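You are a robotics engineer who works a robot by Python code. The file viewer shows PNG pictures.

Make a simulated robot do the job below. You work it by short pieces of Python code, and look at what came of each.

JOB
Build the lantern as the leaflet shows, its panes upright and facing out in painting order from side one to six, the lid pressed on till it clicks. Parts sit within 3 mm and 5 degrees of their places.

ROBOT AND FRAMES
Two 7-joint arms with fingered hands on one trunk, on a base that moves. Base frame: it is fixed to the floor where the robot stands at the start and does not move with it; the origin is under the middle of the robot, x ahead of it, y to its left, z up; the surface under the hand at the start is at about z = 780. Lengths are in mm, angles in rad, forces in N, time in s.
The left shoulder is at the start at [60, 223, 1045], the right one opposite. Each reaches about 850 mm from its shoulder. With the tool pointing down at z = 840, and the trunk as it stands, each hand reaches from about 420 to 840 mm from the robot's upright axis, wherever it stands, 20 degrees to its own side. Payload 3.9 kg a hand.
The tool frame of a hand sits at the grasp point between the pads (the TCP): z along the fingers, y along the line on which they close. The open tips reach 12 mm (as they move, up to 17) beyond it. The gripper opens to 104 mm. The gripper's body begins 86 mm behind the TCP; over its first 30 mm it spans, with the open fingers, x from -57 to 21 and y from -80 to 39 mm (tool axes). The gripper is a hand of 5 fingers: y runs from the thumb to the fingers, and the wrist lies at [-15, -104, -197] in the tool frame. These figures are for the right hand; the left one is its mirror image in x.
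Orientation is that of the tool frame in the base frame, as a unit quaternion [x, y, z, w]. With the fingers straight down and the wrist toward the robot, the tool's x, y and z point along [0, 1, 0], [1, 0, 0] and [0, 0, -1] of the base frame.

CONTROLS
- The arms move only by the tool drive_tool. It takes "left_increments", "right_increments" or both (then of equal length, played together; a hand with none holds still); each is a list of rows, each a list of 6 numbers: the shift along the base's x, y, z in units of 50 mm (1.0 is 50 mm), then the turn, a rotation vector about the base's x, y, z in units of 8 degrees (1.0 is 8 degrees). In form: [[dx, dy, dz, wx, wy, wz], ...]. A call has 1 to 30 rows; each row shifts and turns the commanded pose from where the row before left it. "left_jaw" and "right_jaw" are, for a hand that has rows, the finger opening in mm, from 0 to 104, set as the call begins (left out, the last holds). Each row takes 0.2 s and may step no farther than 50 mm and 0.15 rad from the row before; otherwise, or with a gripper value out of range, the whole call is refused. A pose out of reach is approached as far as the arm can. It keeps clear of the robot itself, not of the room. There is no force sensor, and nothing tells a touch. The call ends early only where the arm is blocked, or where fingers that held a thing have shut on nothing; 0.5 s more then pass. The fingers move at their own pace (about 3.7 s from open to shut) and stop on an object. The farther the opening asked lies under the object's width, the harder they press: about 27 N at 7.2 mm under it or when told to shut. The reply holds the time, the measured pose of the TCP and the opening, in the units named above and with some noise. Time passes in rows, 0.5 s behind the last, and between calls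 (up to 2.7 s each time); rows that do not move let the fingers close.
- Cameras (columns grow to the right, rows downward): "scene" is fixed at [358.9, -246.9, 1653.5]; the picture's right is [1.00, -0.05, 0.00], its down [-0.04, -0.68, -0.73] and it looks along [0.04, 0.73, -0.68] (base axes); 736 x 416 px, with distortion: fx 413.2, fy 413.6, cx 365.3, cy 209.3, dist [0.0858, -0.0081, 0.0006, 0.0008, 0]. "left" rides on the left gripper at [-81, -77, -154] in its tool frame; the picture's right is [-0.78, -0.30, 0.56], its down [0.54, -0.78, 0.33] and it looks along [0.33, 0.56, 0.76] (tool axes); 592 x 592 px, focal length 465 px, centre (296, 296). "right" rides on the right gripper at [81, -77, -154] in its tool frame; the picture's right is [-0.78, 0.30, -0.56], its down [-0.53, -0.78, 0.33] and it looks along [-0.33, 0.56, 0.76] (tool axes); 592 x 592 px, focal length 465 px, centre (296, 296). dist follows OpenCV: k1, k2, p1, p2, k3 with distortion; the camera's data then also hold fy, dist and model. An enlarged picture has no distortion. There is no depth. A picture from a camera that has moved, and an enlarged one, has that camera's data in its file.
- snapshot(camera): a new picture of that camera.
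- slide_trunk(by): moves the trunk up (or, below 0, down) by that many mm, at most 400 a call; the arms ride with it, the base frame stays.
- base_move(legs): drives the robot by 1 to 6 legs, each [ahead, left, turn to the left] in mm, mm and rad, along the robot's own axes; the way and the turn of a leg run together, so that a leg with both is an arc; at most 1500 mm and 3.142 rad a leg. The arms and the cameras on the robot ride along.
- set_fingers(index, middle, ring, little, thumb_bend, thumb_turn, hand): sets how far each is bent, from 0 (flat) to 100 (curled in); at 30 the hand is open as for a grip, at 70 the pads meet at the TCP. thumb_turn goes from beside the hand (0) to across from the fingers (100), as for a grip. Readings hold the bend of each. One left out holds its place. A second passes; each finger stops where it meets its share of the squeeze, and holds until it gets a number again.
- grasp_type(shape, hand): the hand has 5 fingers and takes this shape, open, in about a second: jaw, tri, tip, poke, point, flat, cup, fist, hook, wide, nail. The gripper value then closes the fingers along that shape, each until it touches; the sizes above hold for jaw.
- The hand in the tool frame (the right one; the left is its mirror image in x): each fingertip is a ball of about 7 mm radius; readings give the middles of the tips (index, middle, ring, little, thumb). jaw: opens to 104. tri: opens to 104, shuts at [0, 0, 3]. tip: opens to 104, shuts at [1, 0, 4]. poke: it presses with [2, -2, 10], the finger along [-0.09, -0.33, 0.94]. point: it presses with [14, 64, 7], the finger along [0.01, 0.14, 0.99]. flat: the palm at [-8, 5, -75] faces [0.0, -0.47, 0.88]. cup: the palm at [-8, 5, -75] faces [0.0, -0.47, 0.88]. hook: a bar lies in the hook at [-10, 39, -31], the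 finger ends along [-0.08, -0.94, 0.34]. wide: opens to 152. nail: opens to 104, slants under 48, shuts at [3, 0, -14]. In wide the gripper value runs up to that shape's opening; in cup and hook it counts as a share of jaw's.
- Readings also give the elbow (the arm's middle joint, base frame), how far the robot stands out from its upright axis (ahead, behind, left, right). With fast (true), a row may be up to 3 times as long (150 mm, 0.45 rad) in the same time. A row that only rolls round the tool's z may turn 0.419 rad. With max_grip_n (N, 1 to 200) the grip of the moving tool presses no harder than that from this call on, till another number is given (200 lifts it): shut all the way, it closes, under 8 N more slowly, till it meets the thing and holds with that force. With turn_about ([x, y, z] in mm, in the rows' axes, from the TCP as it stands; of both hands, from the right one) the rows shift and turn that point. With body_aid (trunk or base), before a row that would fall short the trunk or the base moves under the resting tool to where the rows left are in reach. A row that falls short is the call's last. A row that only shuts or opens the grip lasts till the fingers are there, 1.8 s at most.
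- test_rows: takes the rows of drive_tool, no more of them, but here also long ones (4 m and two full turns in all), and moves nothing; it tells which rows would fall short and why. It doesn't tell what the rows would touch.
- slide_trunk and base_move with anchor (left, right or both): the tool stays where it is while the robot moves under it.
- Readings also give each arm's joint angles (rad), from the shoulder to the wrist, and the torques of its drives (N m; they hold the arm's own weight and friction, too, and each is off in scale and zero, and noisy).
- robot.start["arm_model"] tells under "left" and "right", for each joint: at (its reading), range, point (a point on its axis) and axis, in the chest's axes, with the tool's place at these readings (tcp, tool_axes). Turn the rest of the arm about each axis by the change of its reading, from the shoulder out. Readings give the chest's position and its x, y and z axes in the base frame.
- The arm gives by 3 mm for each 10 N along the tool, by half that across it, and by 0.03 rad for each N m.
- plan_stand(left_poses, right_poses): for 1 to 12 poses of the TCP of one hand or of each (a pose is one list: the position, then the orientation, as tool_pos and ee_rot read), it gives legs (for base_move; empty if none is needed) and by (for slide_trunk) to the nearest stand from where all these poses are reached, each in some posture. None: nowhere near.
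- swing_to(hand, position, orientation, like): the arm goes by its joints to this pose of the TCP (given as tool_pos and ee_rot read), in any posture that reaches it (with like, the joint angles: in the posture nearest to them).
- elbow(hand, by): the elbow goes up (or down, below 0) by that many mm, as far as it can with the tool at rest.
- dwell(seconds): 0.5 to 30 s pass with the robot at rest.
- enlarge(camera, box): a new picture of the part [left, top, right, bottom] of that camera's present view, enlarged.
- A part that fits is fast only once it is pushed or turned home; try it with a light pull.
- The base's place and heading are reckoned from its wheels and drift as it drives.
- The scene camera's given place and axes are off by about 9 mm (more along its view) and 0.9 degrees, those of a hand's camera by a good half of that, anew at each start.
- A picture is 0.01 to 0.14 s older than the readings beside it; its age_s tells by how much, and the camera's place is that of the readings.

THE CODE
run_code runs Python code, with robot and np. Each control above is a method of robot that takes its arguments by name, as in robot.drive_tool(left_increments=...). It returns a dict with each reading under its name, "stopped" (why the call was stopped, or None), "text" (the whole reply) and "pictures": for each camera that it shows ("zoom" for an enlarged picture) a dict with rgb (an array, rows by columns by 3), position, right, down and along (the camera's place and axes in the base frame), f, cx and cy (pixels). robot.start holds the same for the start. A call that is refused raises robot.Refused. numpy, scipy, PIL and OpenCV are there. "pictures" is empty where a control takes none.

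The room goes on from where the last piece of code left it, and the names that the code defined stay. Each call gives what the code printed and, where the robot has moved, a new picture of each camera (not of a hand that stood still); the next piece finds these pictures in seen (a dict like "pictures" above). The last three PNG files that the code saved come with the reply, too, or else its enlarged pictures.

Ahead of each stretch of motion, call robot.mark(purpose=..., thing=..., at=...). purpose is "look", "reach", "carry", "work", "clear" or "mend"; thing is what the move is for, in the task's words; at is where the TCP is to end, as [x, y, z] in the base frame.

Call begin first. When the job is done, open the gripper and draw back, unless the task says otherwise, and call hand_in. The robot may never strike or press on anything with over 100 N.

Request:
begin()

```text
The code runs in /workdir/runs/start0.
time: 0.0
left_tool_pos: [296.3, 436.7, 1103.8]
left_ee_rot: [0.707, 0.707, -0.001, 0.0]
left_finger_gap: 103.9
left_shape: jaw
left_bend: [30.0, 30.0, 30.0, 30.0, 30.0, 97.0]
left_fingertips: [[-6.2, 57.4, 3.3], [11.2, 58.9, 3.6], [28.2, 60.1, 0.2], [43.0, 57.1, -18.7], [-0.6, -58.9, 2.5]]
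left_joint angles: [0.105, 1.517, 1.185, 2.028, 1.751, -2.009, 0.452]
left_joint torques: [4.12, 11.34, 2.97, -2.11, -0.35, 0.6, 0.03]
left_elbow: [65.7, 550.7, 1046.1]
right_tool_pos: [431.8, 64.2, 1059.0]
right_ee_rot: [0.707, 0.707, -0.002, -0.001]
right_finger_gap: 103.6
right_shape: jaw
right_bend: [30.0, 30.0, 30.0, 30.0, 30.0, 97.0]
right_fingertips: [[5.7, 57.8, 2.8], [-10.8, 58.9, 3.9], [-28.4, 59.3, -0.4], [-42.4, 56.8, -19.2], [0.2, -58.8, 1.7]]
right_joint angles: [2.115, 0.115, -1.248, 1.752, -1.801, 1.895, -1.588]
right_joint torques: [11.86, 1.14, 4.19, -2.98, -0.82, -0.06, 0.04]
right_elbow: [364.5, -241.0, 1170.0]
trunk travel left (down, up): [-170.0, 221.0]
robot x, y, heading: [2.2, -2.0, -0.002]
stands out: [508.0, 426.0, 617.0, 301.0]
chest position: [20.6, 2.4, 1051.9]
chest axes: [[0.9847, -0.0004, -0.1744], [0.0, 1.0, -0.0023], [0.1744, 0.0023, 0.9847]]
at 0 s; pictures: scene, right, left
```

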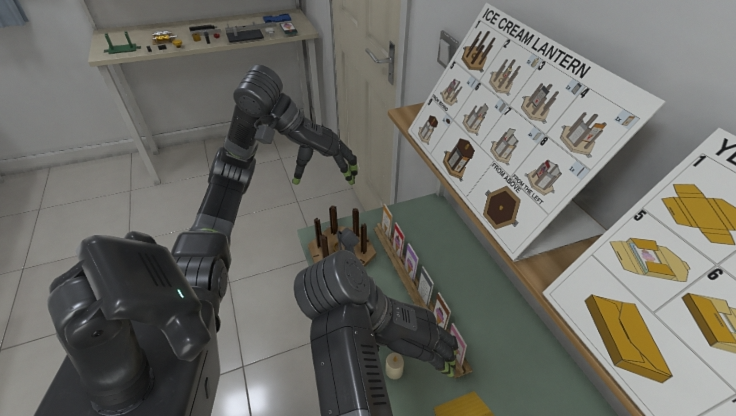

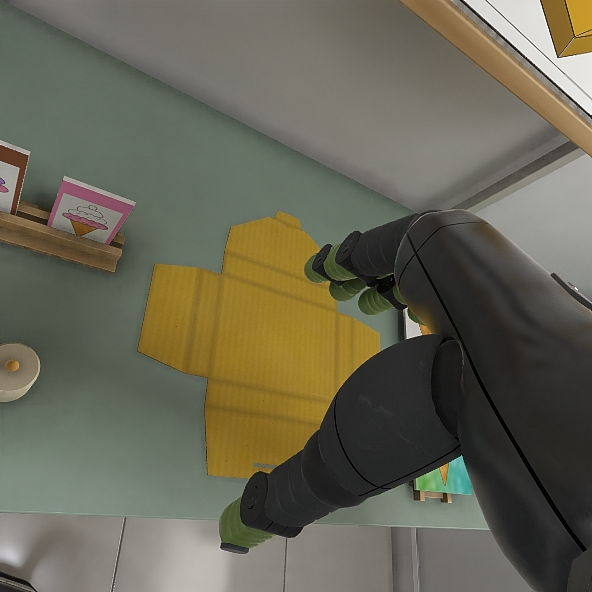

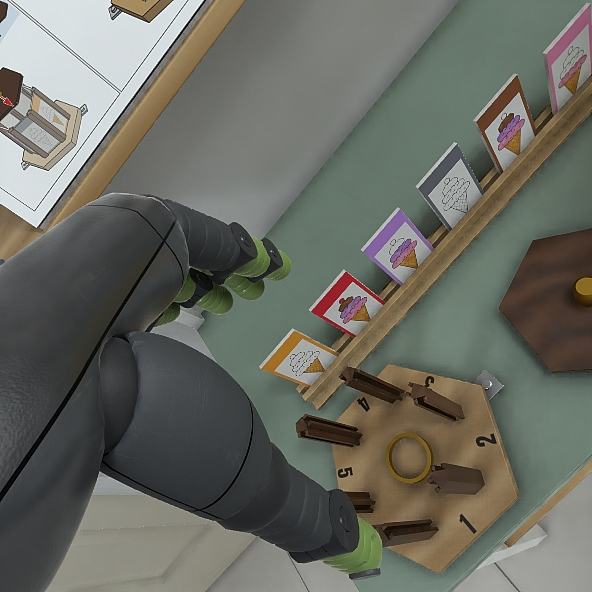

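```python
from PIL import Image
import json
def save(p, name):
    Image.fromarray(p['rgb']).save(name)
print(robot.start.keys())
for k,v in robot.start['pictures'].items():
    print(k,{a:(b if a!='rgb' else b.shape) for a,b in v.items()})
r=robot.enlarge(camera='scene',box=[400,0,680,270]); print(r['text']); save(r['pictures']['zoom'],'z1.png')
r=robot.enlarge(camera='scene',box=[440,0,580,130]); save(r['pictures']['zoom'],'z2.png')
r=robot.enlarge(camera='scene',box=[520,60,660,200]); save(r['pictures']['zoom'],'z3.png')
print(robot.start['arm_model'])
```

```text
dict_keys(['stopped', 'text', 'time', 'left_tool_pos', 'left_ee_rot', 'left_finger_gap', 'left_shape', 'left_bend', 'left_fingertips', 'left_joint angles', 'left_joint torques', 'left_elbow', 'right_tool_pos', 'right_ee_rot', 'right_finger_gap', 'right_shape', 'right_bend', 'right_fingertips', 'right_joint angles', 'right_joint torques', 'right_elbow', 'trunk travel left (down, up)', 'robot x, y, heading', 'stands out', 'chest position', 'chest axes', 'pictures', 'arm_model'])
scene {'position': array([ 358.9, -246.9, 1653.5]), 'right': array([ 0.9987, -0.0516,  0.    ]), 'down': array([-0.0351, -0.6808, -0.7316]), 'along': array([ 0.0377,  0.7306, -0.6817]), 'f': 413.2, 'cx': 365.3, 'cy': 209.3, 'fy': 413.6, 'dist': array([ 0.0858, -0.0081,  0.0006,  0.0008,  0.    ]), 'model': 'radial', 'age_s': 0.024, 'rgb': (416, 736, 3)}
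right {'position': array([ 354.3,  144.9, 1213.7]), 'right': array([ 0.2951, -0.7767,  0.5566]), 'down': array([-0.7781, -0.5333, -0.3317]), 'along': array([ 0.5545, -0.3353, -0.7616]), 'f': 465.4, 'cx': 296.0, 'cy': 296.0, 'age_s': 0.051, 'rgb': (592, 592, 3)}
left {'position': array([ 219.4,  357.6, 1257.6]), 'right': array([-0.2962, -0.7766, -0.556 ]), 'down': array([-0.7782,  0.5338, -0.3309]), 'along': array([ 0.5537,  0.3347, -0.7624]), 'f': 465.4, 'cx': 296.0, 'cy': 296.0, 'age_s': 0.039, 'rgb': (592, 592, 3)}
1.57 times; it has an f, cx and cy of its own
{'left': {'at': [0.10524, 1.51652, 1.1856, 2.0286, 1.75144, -2.0087, 0.45134], 'range': [[-1.15192, 2.96706], [-0.40143, 2.56563], [-2.56563, 2.56563], [0.03491, 2.51327], [-2.86234, 2.86234], [-2.00713, 2.00713], [-3.00197, 3.00197]], 'point': [[38.9, 151.1, 0.8], [38.9, 220.6, 1.0], [39.4, 318.8, -4.1], [46.2, 548.8, 3.3], [72.4, 528.6, 96.4], [122.8, 446.7, 278.2], [163.0, 446.8, 240.7]], 'axis': [[0.0004, -1.0, -0.0023], [0.9944, 0.0002, 0.1058], [-0.0053, -0.9986, 0.0517], [0.9612, -0.0194, -0.2751], [-0.2449, 0.3981, -0.884], [-0.2973, -0.8987, -0.3224], [-0.7319, -0.0024, 0.6814]], 'slides': [False, False, False, False, False, False, False], 'tcp': [260.0, 432.3, 102.1], 'tool_axes': [[0.0, 1.0, 0.0035], [0.9847, -0.0006, 0.1744], [0.1744, 0.0034, -0.9847]]}, 'right': {'at': [2.11464, 0.11519, -1.24774, 1.75179, -1.80135, 1.89543, -1.58738], 'range': [[-1.15192, 2.96706], [-0.40143, 2.56563], [-2.56563, 2.56563], [0.03491, 2.51327], [-2.86234, 2.86234], [-2.00713, 2.00713], [-3.00197, 3.00197]], 'point': [[39.1, -156.0, 0.1], [39.1, -225.5, 0.0], [122.6, -236.8, 50.6], [316.0, -244.6, 175.1], [310.8, -151.8, 208.9], [264.9, 42.8, 256.6], [305.1, 43.0, 219.1]], 'axis': [[0.0004, -1.0, -0.0023], [0.5182, 0.0022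, -0.8553], [0.8496, -0.1158, 0.5145], [-0.5225, -0.3173, 0.7914], [-0.2234, 0.9467, 0.2321], [-0.6817, 0.0184, -0.7314], [0.7315, 0.0029, -0.6818]], 'slides': [False, False, False, False, False, False, False], 'tcp': [402.0, 58.5, 80.6], 'tool_axes': [[-0.0009, 1.0, 0.0033], [0.9848, 0.0003, 0.1739], [0.1739, 0.0034, -0.9848]]}}
at 0 s; pictures: z1.png, z2.png, z3.png
```

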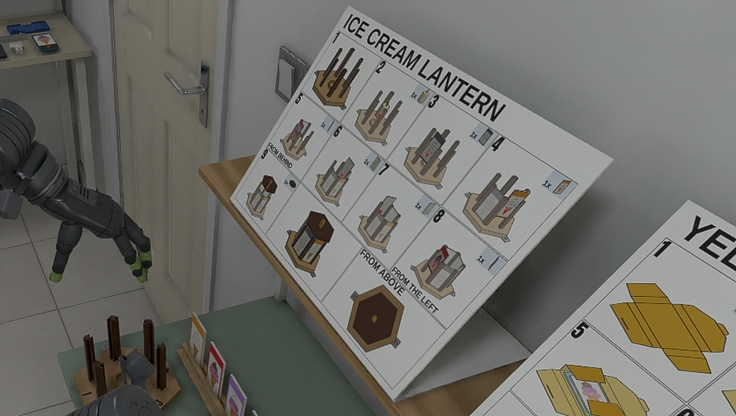

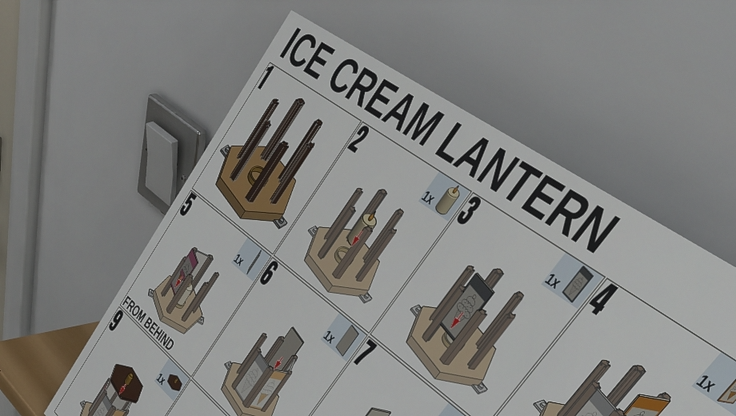

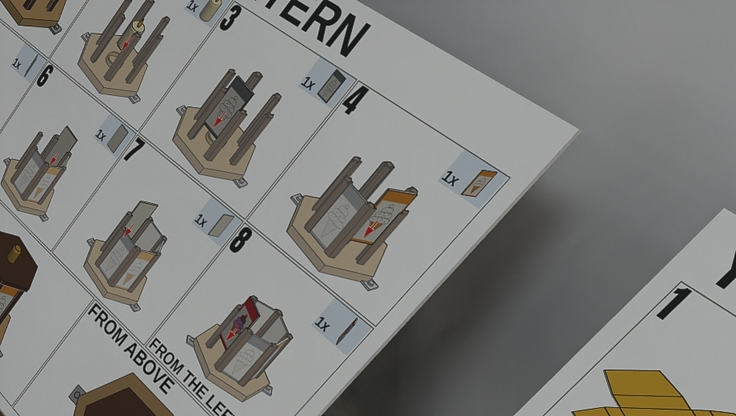

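```python
def zoom(cam,box,name=None):
    r=robot.enlarge(camera=cam,box=box); p=r['pictures']['zoom']
    if name: save(p,name)
    return p
import cv2
def mosaic(ps,name,cols=2):
    ims=[p['rgb'] for p in ps]
    h=max(i.shape[0] for i in ims); w=max(i.shape[1] for i in ims)
    rows=(len(ims)+cols-1)//cols
    M=np.zeros((rows*h,cols*w,3),np.uint8)
    for k,i in enumerate(ims):
        M[(k//cols)*h:(k//cols)*h+i.shape[0],(k%cols)*w:(k%cols)*w+i.shape[1]]=i
    Image.fromarray(M).save(name)
def zb(cx,cy,w=100,h=56): return [cx-w/2,cy-h/2,cx+w/2,cy+h/2]
ps=[zoom('scene',zb(*c)) for c in [(510,75),(545,100),(590,135),(455,92)]]
mosaic(ps,'z1.png')
ps=[zoom('scene',zb(*c)) for c in [(478,118),(508,145),(550,178),(432,128)]]
mosaic(ps,'z2.png')
ps=[zoom('scene',zb(*c)) for c in [(458,158),(502,205)]]
mosaic(ps,'z3.png')
```

```text
at 0 s; pictures: z1.png, z2.png, z3.png
```

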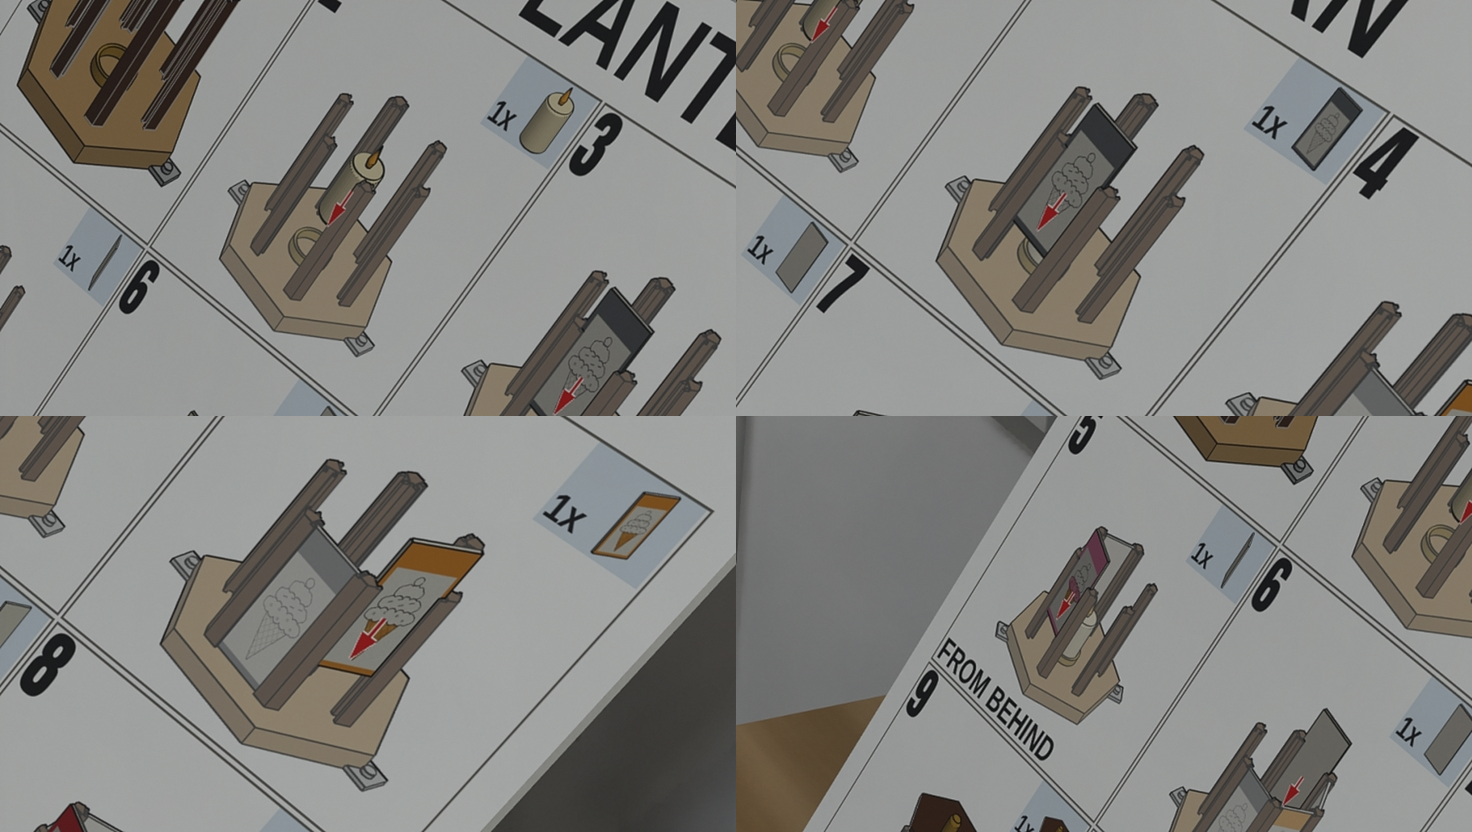

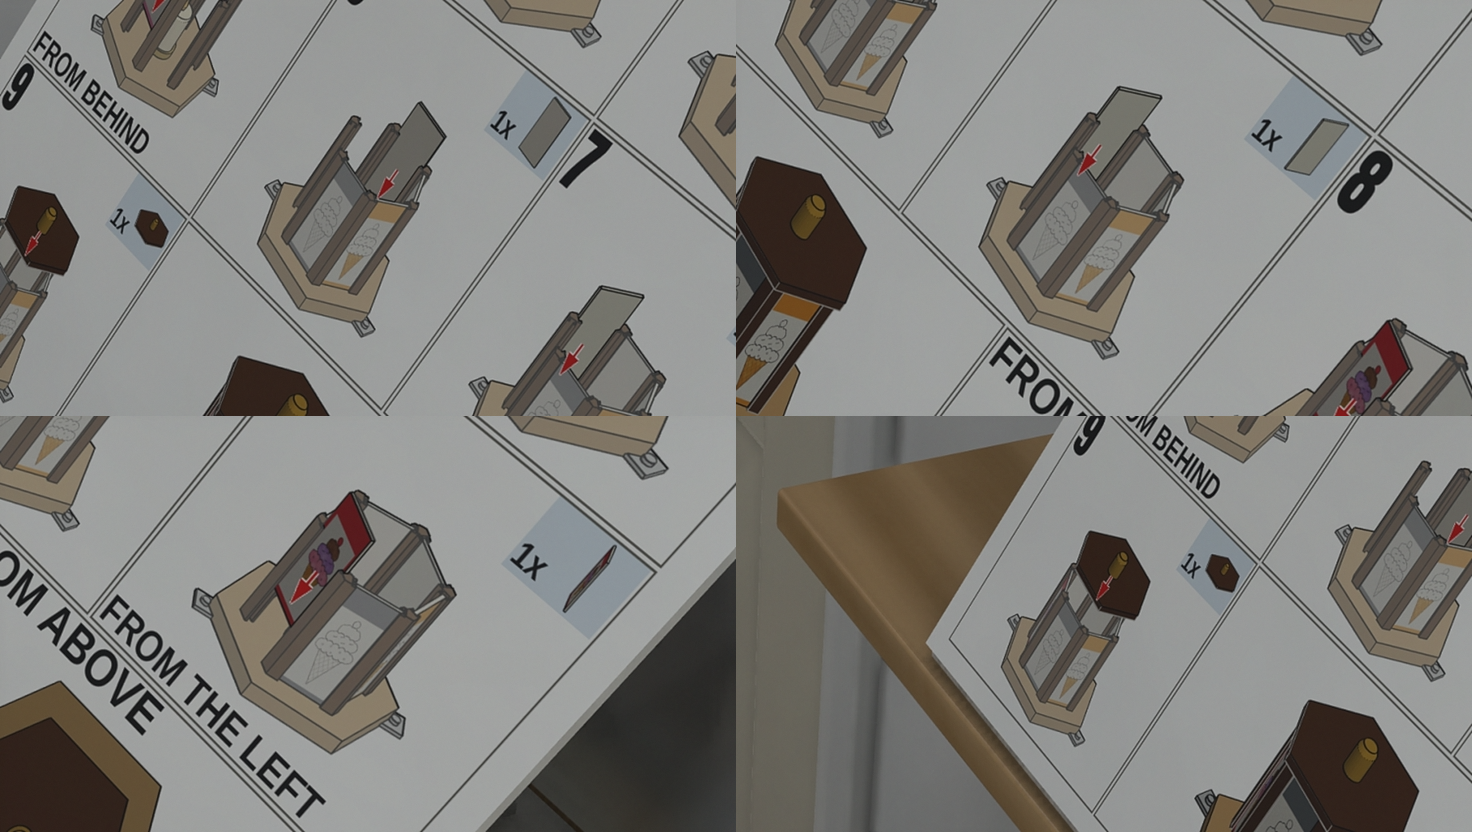

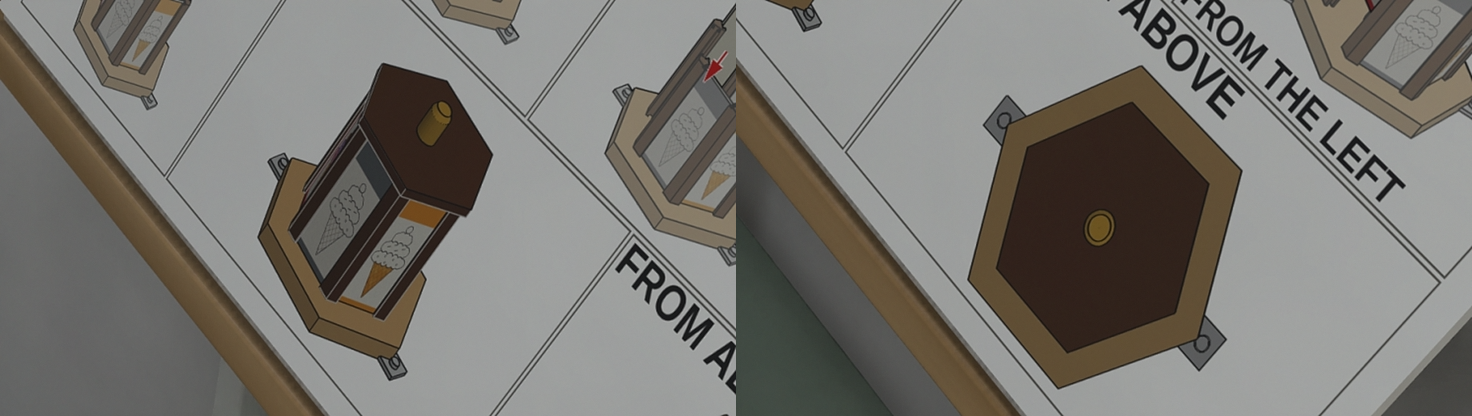

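```python
p1=zoom('left',[250,180,450,380],'z1.png')
p2=zoom('left',[400,0,592,240],'z2.png')
p3=zoom('left',[280,340,532,592],'z3.png')
```

```text
at 0 s; pictures: z1.png, z2.png, z3.png
```

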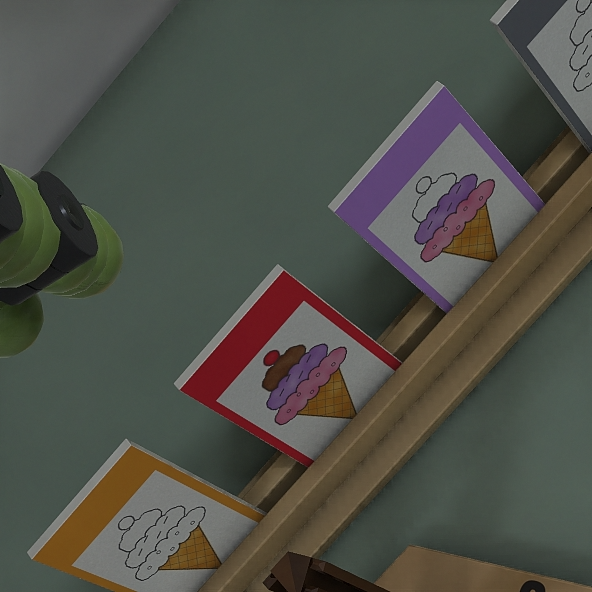

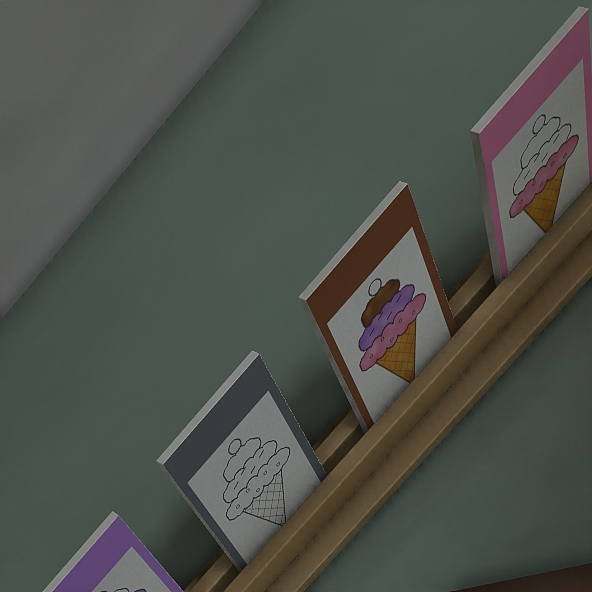

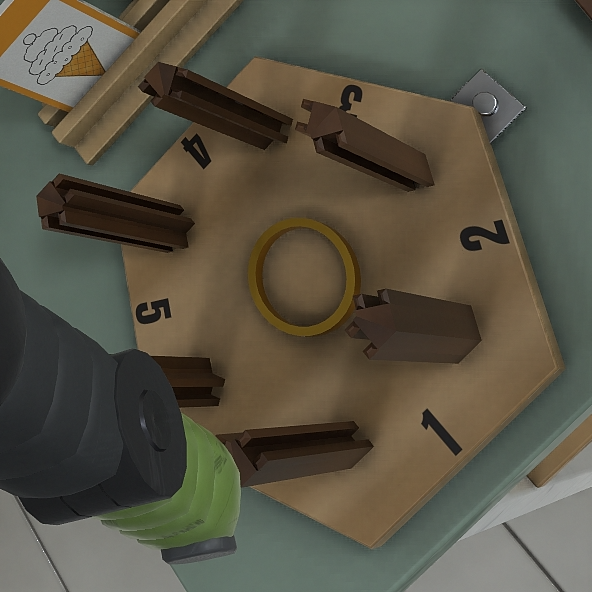

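```python
s1=zoom('scene',[280,190,420,280],'z1.png')
s2=zoom('scene',[360,190,500,310],'z2.png')
s3=zoom('scene',[370,290,500,400],'z3.png')
```

```text
at 0 s; pictures: z1.png, z2.png, z3.png
```

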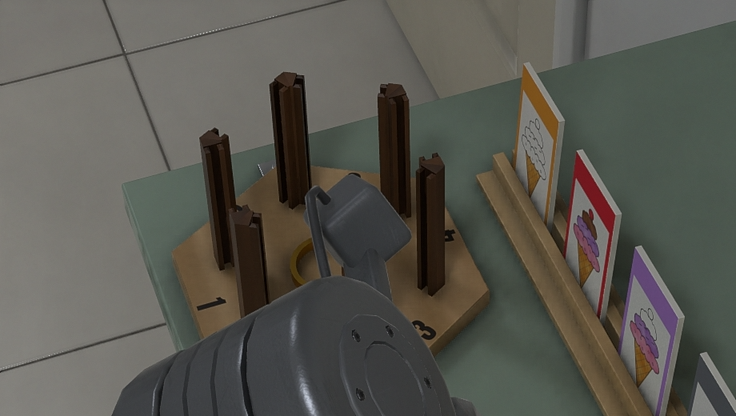

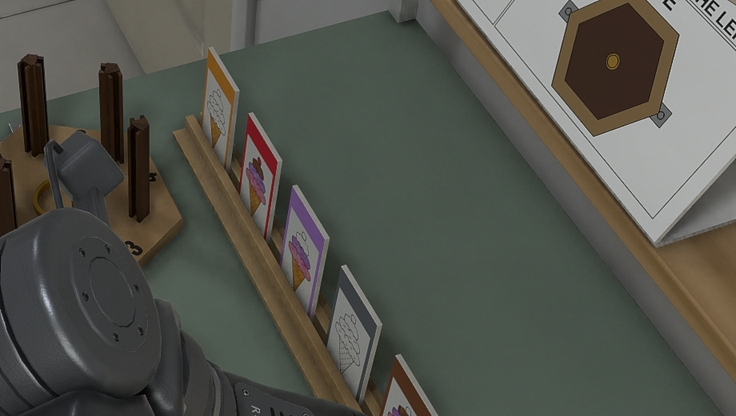

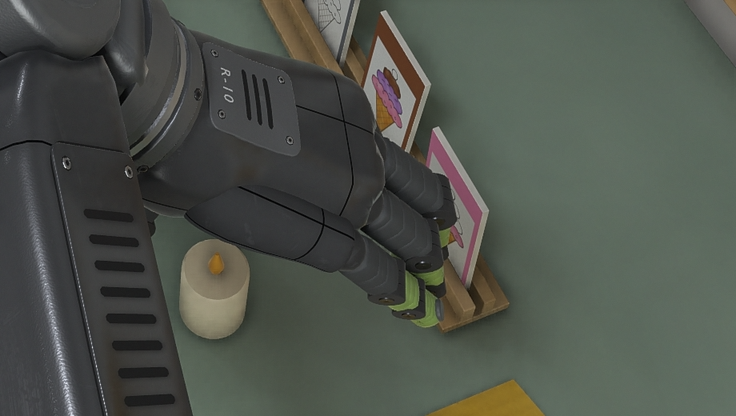

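```python
for p in (p1,p3,s1,s2): print({a:(b if a!='rgb' else b.shape) for a,b in p.items()})
def ray(p,u,v):
    x=(u-p['cx'])/p['f']; y=(v-p['cy'])/p.get('fy',p['f'])
    if 'dist' in p and p['dist'] is not None:
        K=np.array([[p['f'],0,p['cx']],[0,p.get('fy',p['f']),p['cy']],[0,0,1]])
        x,y=cv2.undistortPoints(np.array([[[u,v]]],float),K,np.array(p['dist'],float))[0,0]
    d=np.array(p['along'])+x*np.array(p['right'])+y*np.array(p['down'])
    return np.array(p['position'],float),d/np.linalg.norm(d)
def onz(p,u,v,z):
    o,d=ray(p,u,v); return o+d*(z-o[2])/d[2]
def tri(*obs):
    A=np.zeros((3,3));b=np.zeros(3);rs=[ray(*o) for o in obs]
    for o,d in rs:
        M=np.eye(3)-np.outer(d,d);A+=M;b+=M@o
    X=np.linalg.solve(A,b)
    return X,[round(float(np.linalg.norm(np.cross(X-o,d))),1) for o,d in rs]
def proj(p,X):
    X=np.atleast_2d(X)-np.array(p['position'])
    z=X@p['along'];x=X@p['right']/z;y=X@p['down']/z
    if 'dist' in p and p['dist'] is not None:
        k1,k2,q1,q2,k3=p['dist'];r2=x*x+y*y;s=1+k1*r2+k2*r2*r2+k3*r2**3
        x,y=x*s+2*q1*x*y+q2*(r2+2*x*x),y*s+q1*(r2+2*y*y)+2*q2*x*y
    return np.stack([p['cx']+p['f']*x,p['cy']+p.get('fy',p['f'])*y],1)
np.set_printoptions(precision=2,suppress=True,linewidth=160)
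# front top corners
print('orange L',tri((p1,33,559),(s2,208,50)),'R',tri((p1,131,444),(s2,236,93)))
print('red L',tri((p1,180,390),(s2,247,115)),'R',tri((p1,283,270),(s2,277,163)))
print('purple L',tri((p1,334,211),(s2,293,187)),'R',tri((p1,444,86),(s2,325,240)))
print('grey L',tri((p2,162,466),(s2,342,267)),'R',tri((p2,259,355),(s2,376,325)))
print('brown L',tri((p2,306,300),(s3,381,13)),'R',tri((p2,408,185),(s3,425,87)))
print('pink L',tri((p2,479,133),(s3,433,130)),'R',tri((p2,588,11),(s3,484,212)))
print('post34',tri((p3,158,80),(s1,432,164)))
print('post45',tri((p3,50,202),(s1,393,90)))
print('post12',tri((p3,375,322),(s1,245,214)))
print('post61',tri((p3,232,455),(s1,212,137)))
print('corner 61',tri((p3,373,547),(s1,172,251)))
print('corner 34',tri((p3,255,58),(s1,489,291)))
```

```text
{'position': array([ 219.4,  357.6, 1257.6]), 'right': array([-0.2962, -0.7766, -0.556 ]), 'down': array([-0.7782,  0.5338, -0.3309]), 'along': array([ 0.5537,  0.3347, -0.7624]), 'f': 1377.5, 'cx': 136.2, 'cy': 343.4, 'age_s': 0.039, 'rgb': (592, 592, 3)}
{'position': array([ 219.4,  357.6, 1257.6]), 'right': array([-0.2962, -0.7766, -0.556 ]), 'down': array([-0.7782,  0.5338, -0.3309]), 'along': array([ 0.5537,  0.3347, -0.7624]), 'f': 1093.3, 'cx': 37.6, 'cy': -103.4, 'age_s': 0.039, 'rgb': (592, 592, 3)}
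{'position': array([ 358.9, -246.9, 1653.5]), 'right': array([ 0.9987, -0.0516,  0.    ]), 'down': array([-0.0351, -0.6808, -0.7316]), 'along': array([ 0.0377,  0.7306, -0.6817]), 'f': 1915.9, 'cx': 438.5, 'cy': 89.3, 'age_s': 0.024, 'rgb': (416, 736, 3)}
{'position': array([ 358.9, -246.9, 1653.5]), 'right': array([ 0.9987, -0.0516,  0.    ]), 'down': array([-0.0351, -0.6808, -0.7316]), 'along': array([ 0.0377,  0.7306, -0.6817]), 'f': 1440.7, 'cx': 144.5, 'cy': 67.1, 'age_s': 0.024, 'rgb': (416, 736, 3)}
orange L (array([450.61, 599.96, 873.14]), [5.6, 5.6]) R (array([467.15, 545.45, 876.7 ]), [6.1, 6.1])
red L (array([472.86, 518.93, 879.25]), [5.8, 5.8]) R (array([489.02, 466.03, 881.69]), [5.9, 5.9])
purple L (array([497.24, 441.05, 882.42]), [6.2, 6.2]) R (array([512.36, 388.76, 884.86]), [6.3, 6.3])
grey L (array([520.43, 364.75, 884.58]), [6.4, 6.4]) R (array([534.36, 312.96, 888.3 ]), [6.3, 6.3])
brown L (array([543.01, 288.21, 888.01]), [6.3, 6.3]) R (array([558.14, 237.4 , 889.11]), [6.2, 6.2])
pink L (array([556.94, 210.21, 889.98]), [6.0, 6.0]) R (array([572.7 , 160.4 , 890.82]), [6.6, 6.6])
post34 (array([389.27, 503.9 , 889.65]), [6.8, 6.8])
post45 (array([369.45, 567.98, 886.62]), [7.4, 7.4])
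post12 (array([282.49, 463.77, 898.36]), [9.7, 9.7])
post61 (array([263.6 , 525.6 , 897.31]), [8.6, 8.6])
corner 61 (array([229.69, 526.72, 804.25]), [10.7, 10.7])
corner 34 (array([420.39, 493.89, 790.38]), [8.8, 8.8])
at 0 s; pictures: none, as the robot has not moved
```

```python
def hires(cam,box,scale=4):
    # stitch enlarged tiles of a hand camera into one undistorted picture
    t=592/scale
    x0,y0,x1,y1=box
    nx=int(np.ceil((x1-x0)/t-1e-6));ny=int(np.ceil((y1-y0)/t-1e-6))
    W=592*scale
    M=np.zeros((W,W,3),np.uint8);poses=[]
    for j in range(ny):
        for i in range(nx):
            l=min(x0+i*t,592-t);tp=min(y0+j*t,592-t)
            p=zoom(cam,[l,tp,l+t,tp+t])
            s=465.4*scale/p['f']
            A=np.array([[s,0,296*scale-s*p['cx']],[0,s,296*scale-s*p['cy']]])
            w=cv2.warpAffine(p['rgb'],A,(W,W),flags=cv2.INTER_LINEAR,borderMode=cv2.BORDER_REPLICATE)
            m=cv2.warpAffine(np.ones(p['rgb'].shape[:2],np.uint8),A,(W,W),flags=cv2.INTER_NEAREST)>0
            M[m]=w[m];poses.append(p)
    out={k:np.mean([q[k] for q in poses],0) for k in ('position','right','down','along')}
    out.update(rgb=M,f=465.4*scale,cx=296*scale,cy=296*scale,scale=scale)
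    out['sd']=np.std([q['position'] for q in poses],0)
    out['last']={k:v for k,v in p.items() if k!='rgb'}
    return out
import time
t0=time.time()
L0=hires('left',[0,0,592,592],4);print(time.time()-t0,L0['sd'],L0['last'])
def crop(p,box,name,s=1,gain=1.6,grid=0):
    x0,y0,x1,y1=[int(b) for b in box]
    x0=max(x0,0);y0=max(y0,0)
    im=p['rgb'][y0:y1,x0:x1].astype(np.float32)
    im=(255*(im/255)**(1/gain)).clip(0,255).astype(np.uint8)
    if s!=1: im=cv2.resize(im,None,fx=s,fy=s,interpolation=cv2.INTER_CUBIC if s>1 else cv2.INTER_AREA)
    if name: Image.fromarray(im).save(name)
    return im
crop(L0,[1150,1380,2150,2368],'z1.png')
a=zoom('left',[400,420,498,518]);b=zoom('left',[385,350,483,448]);c=zoom('left',[285,380,383,478]);d=zoom('left',[325,335,423,433])
for q in (a,b,c,d): q['rgb']=crop(q,[0,0,592,592],None,gain=1.9)
mosaic([a,b,c,d],'z2.png')
a=zoom('scene',[290,195,390,260]);crop(a,[0,0,736,416],'z3.png',s=2,gain=1.9)
```

```text
12.856302261352539 [0. 0. 0.] {'position': array([ 219.4,  357.6, 1257.6]), 'right': array([-0.3 , -0.78, -0.56]), 'down': array([-0.78,  0.53, -0.33]), 'along': array([ 0.55,  0.33, -0.76]), 'f': 1861.5, 'cx': -592.0, 'cy': -592.0, 'age_s': 0.039}
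at 0 s; pictures: z1.png, z2.png, z3.png
```

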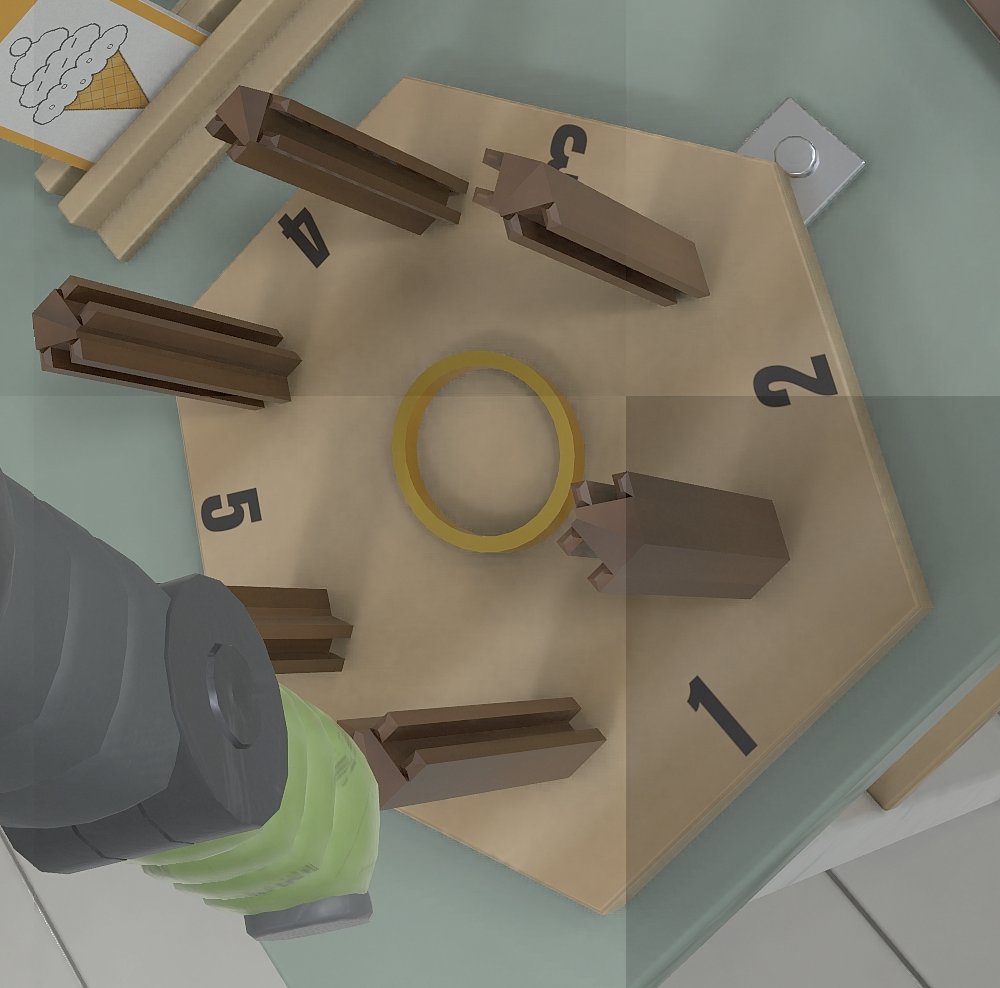

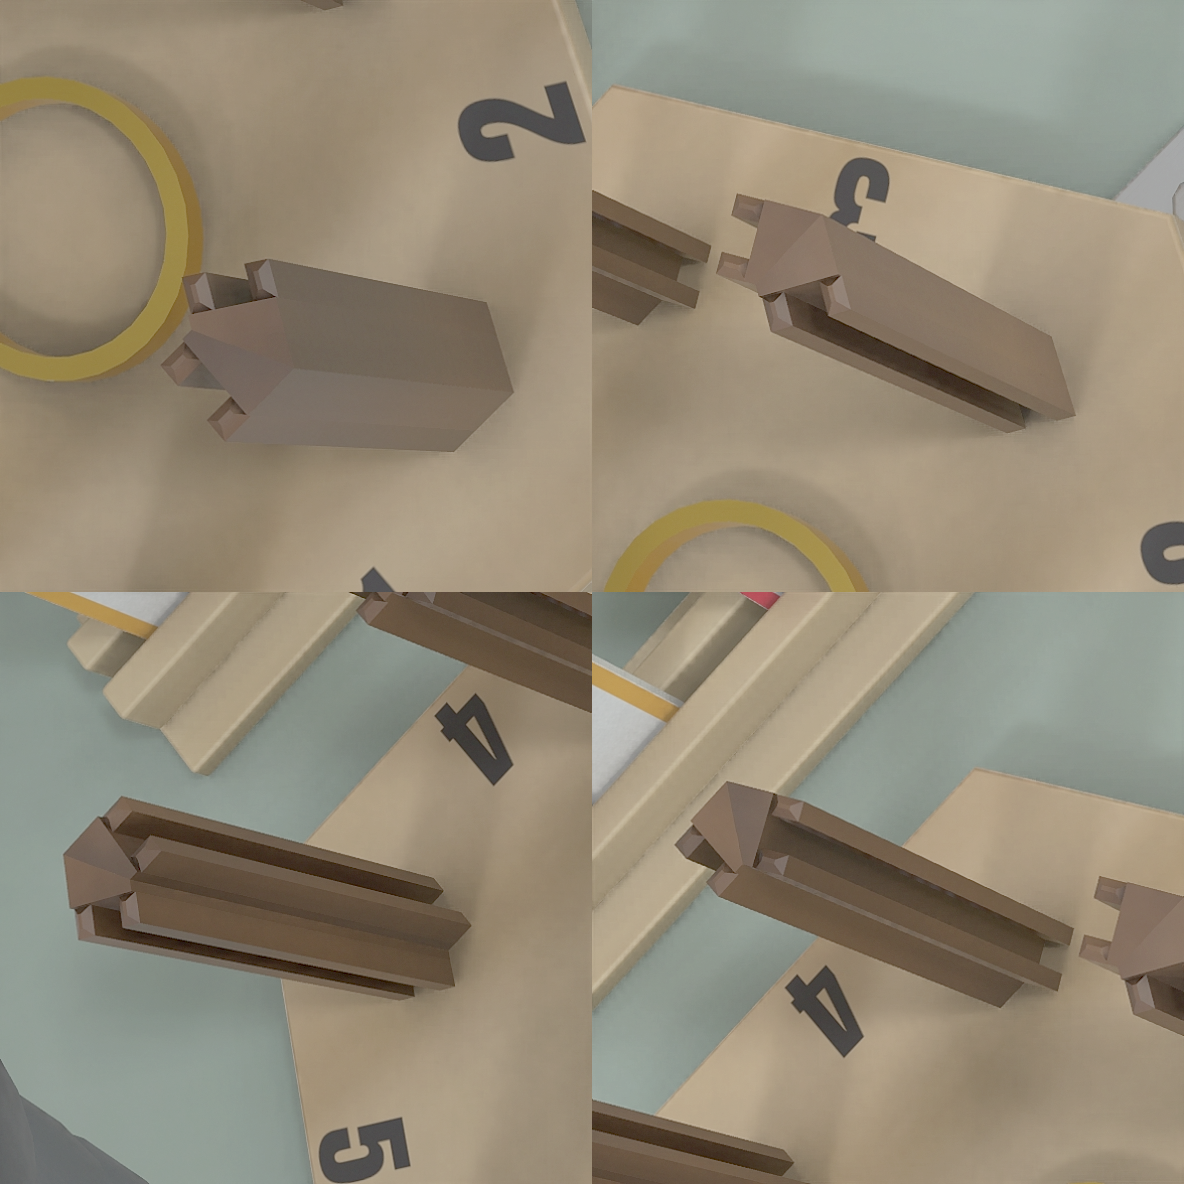

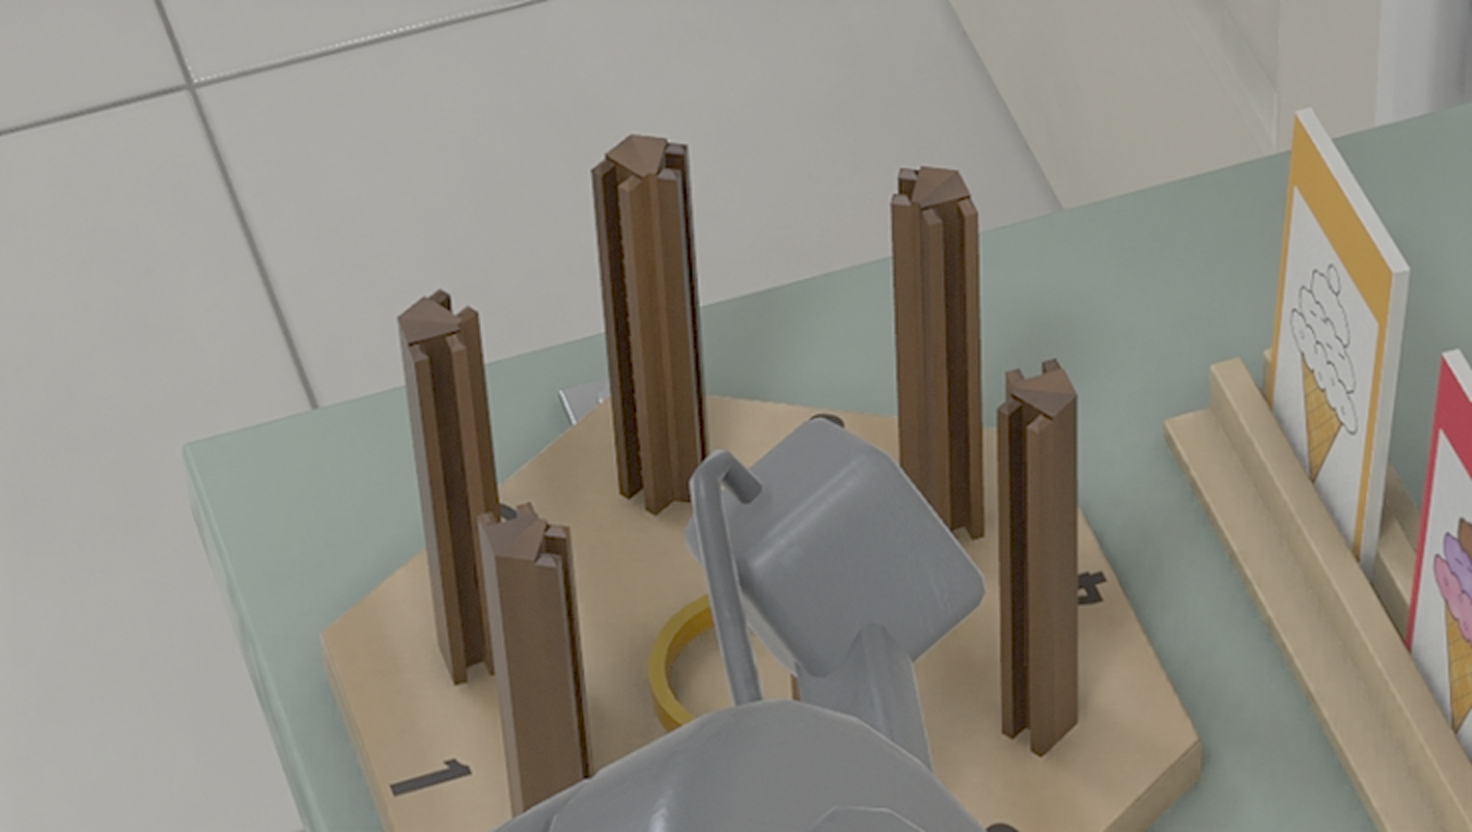

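```python
R0=hires('right',[0,0,592,592],4)
crop(R0,[0,500,1000,1700],'z1.png')
crop(L0,[1368,0,2368,1200],'z2.png')
crop(L0,[968,800,2368,1700],'z3.png')
```

```text
at 0 s; pictures: z1.png, z2.png, z3.png
```

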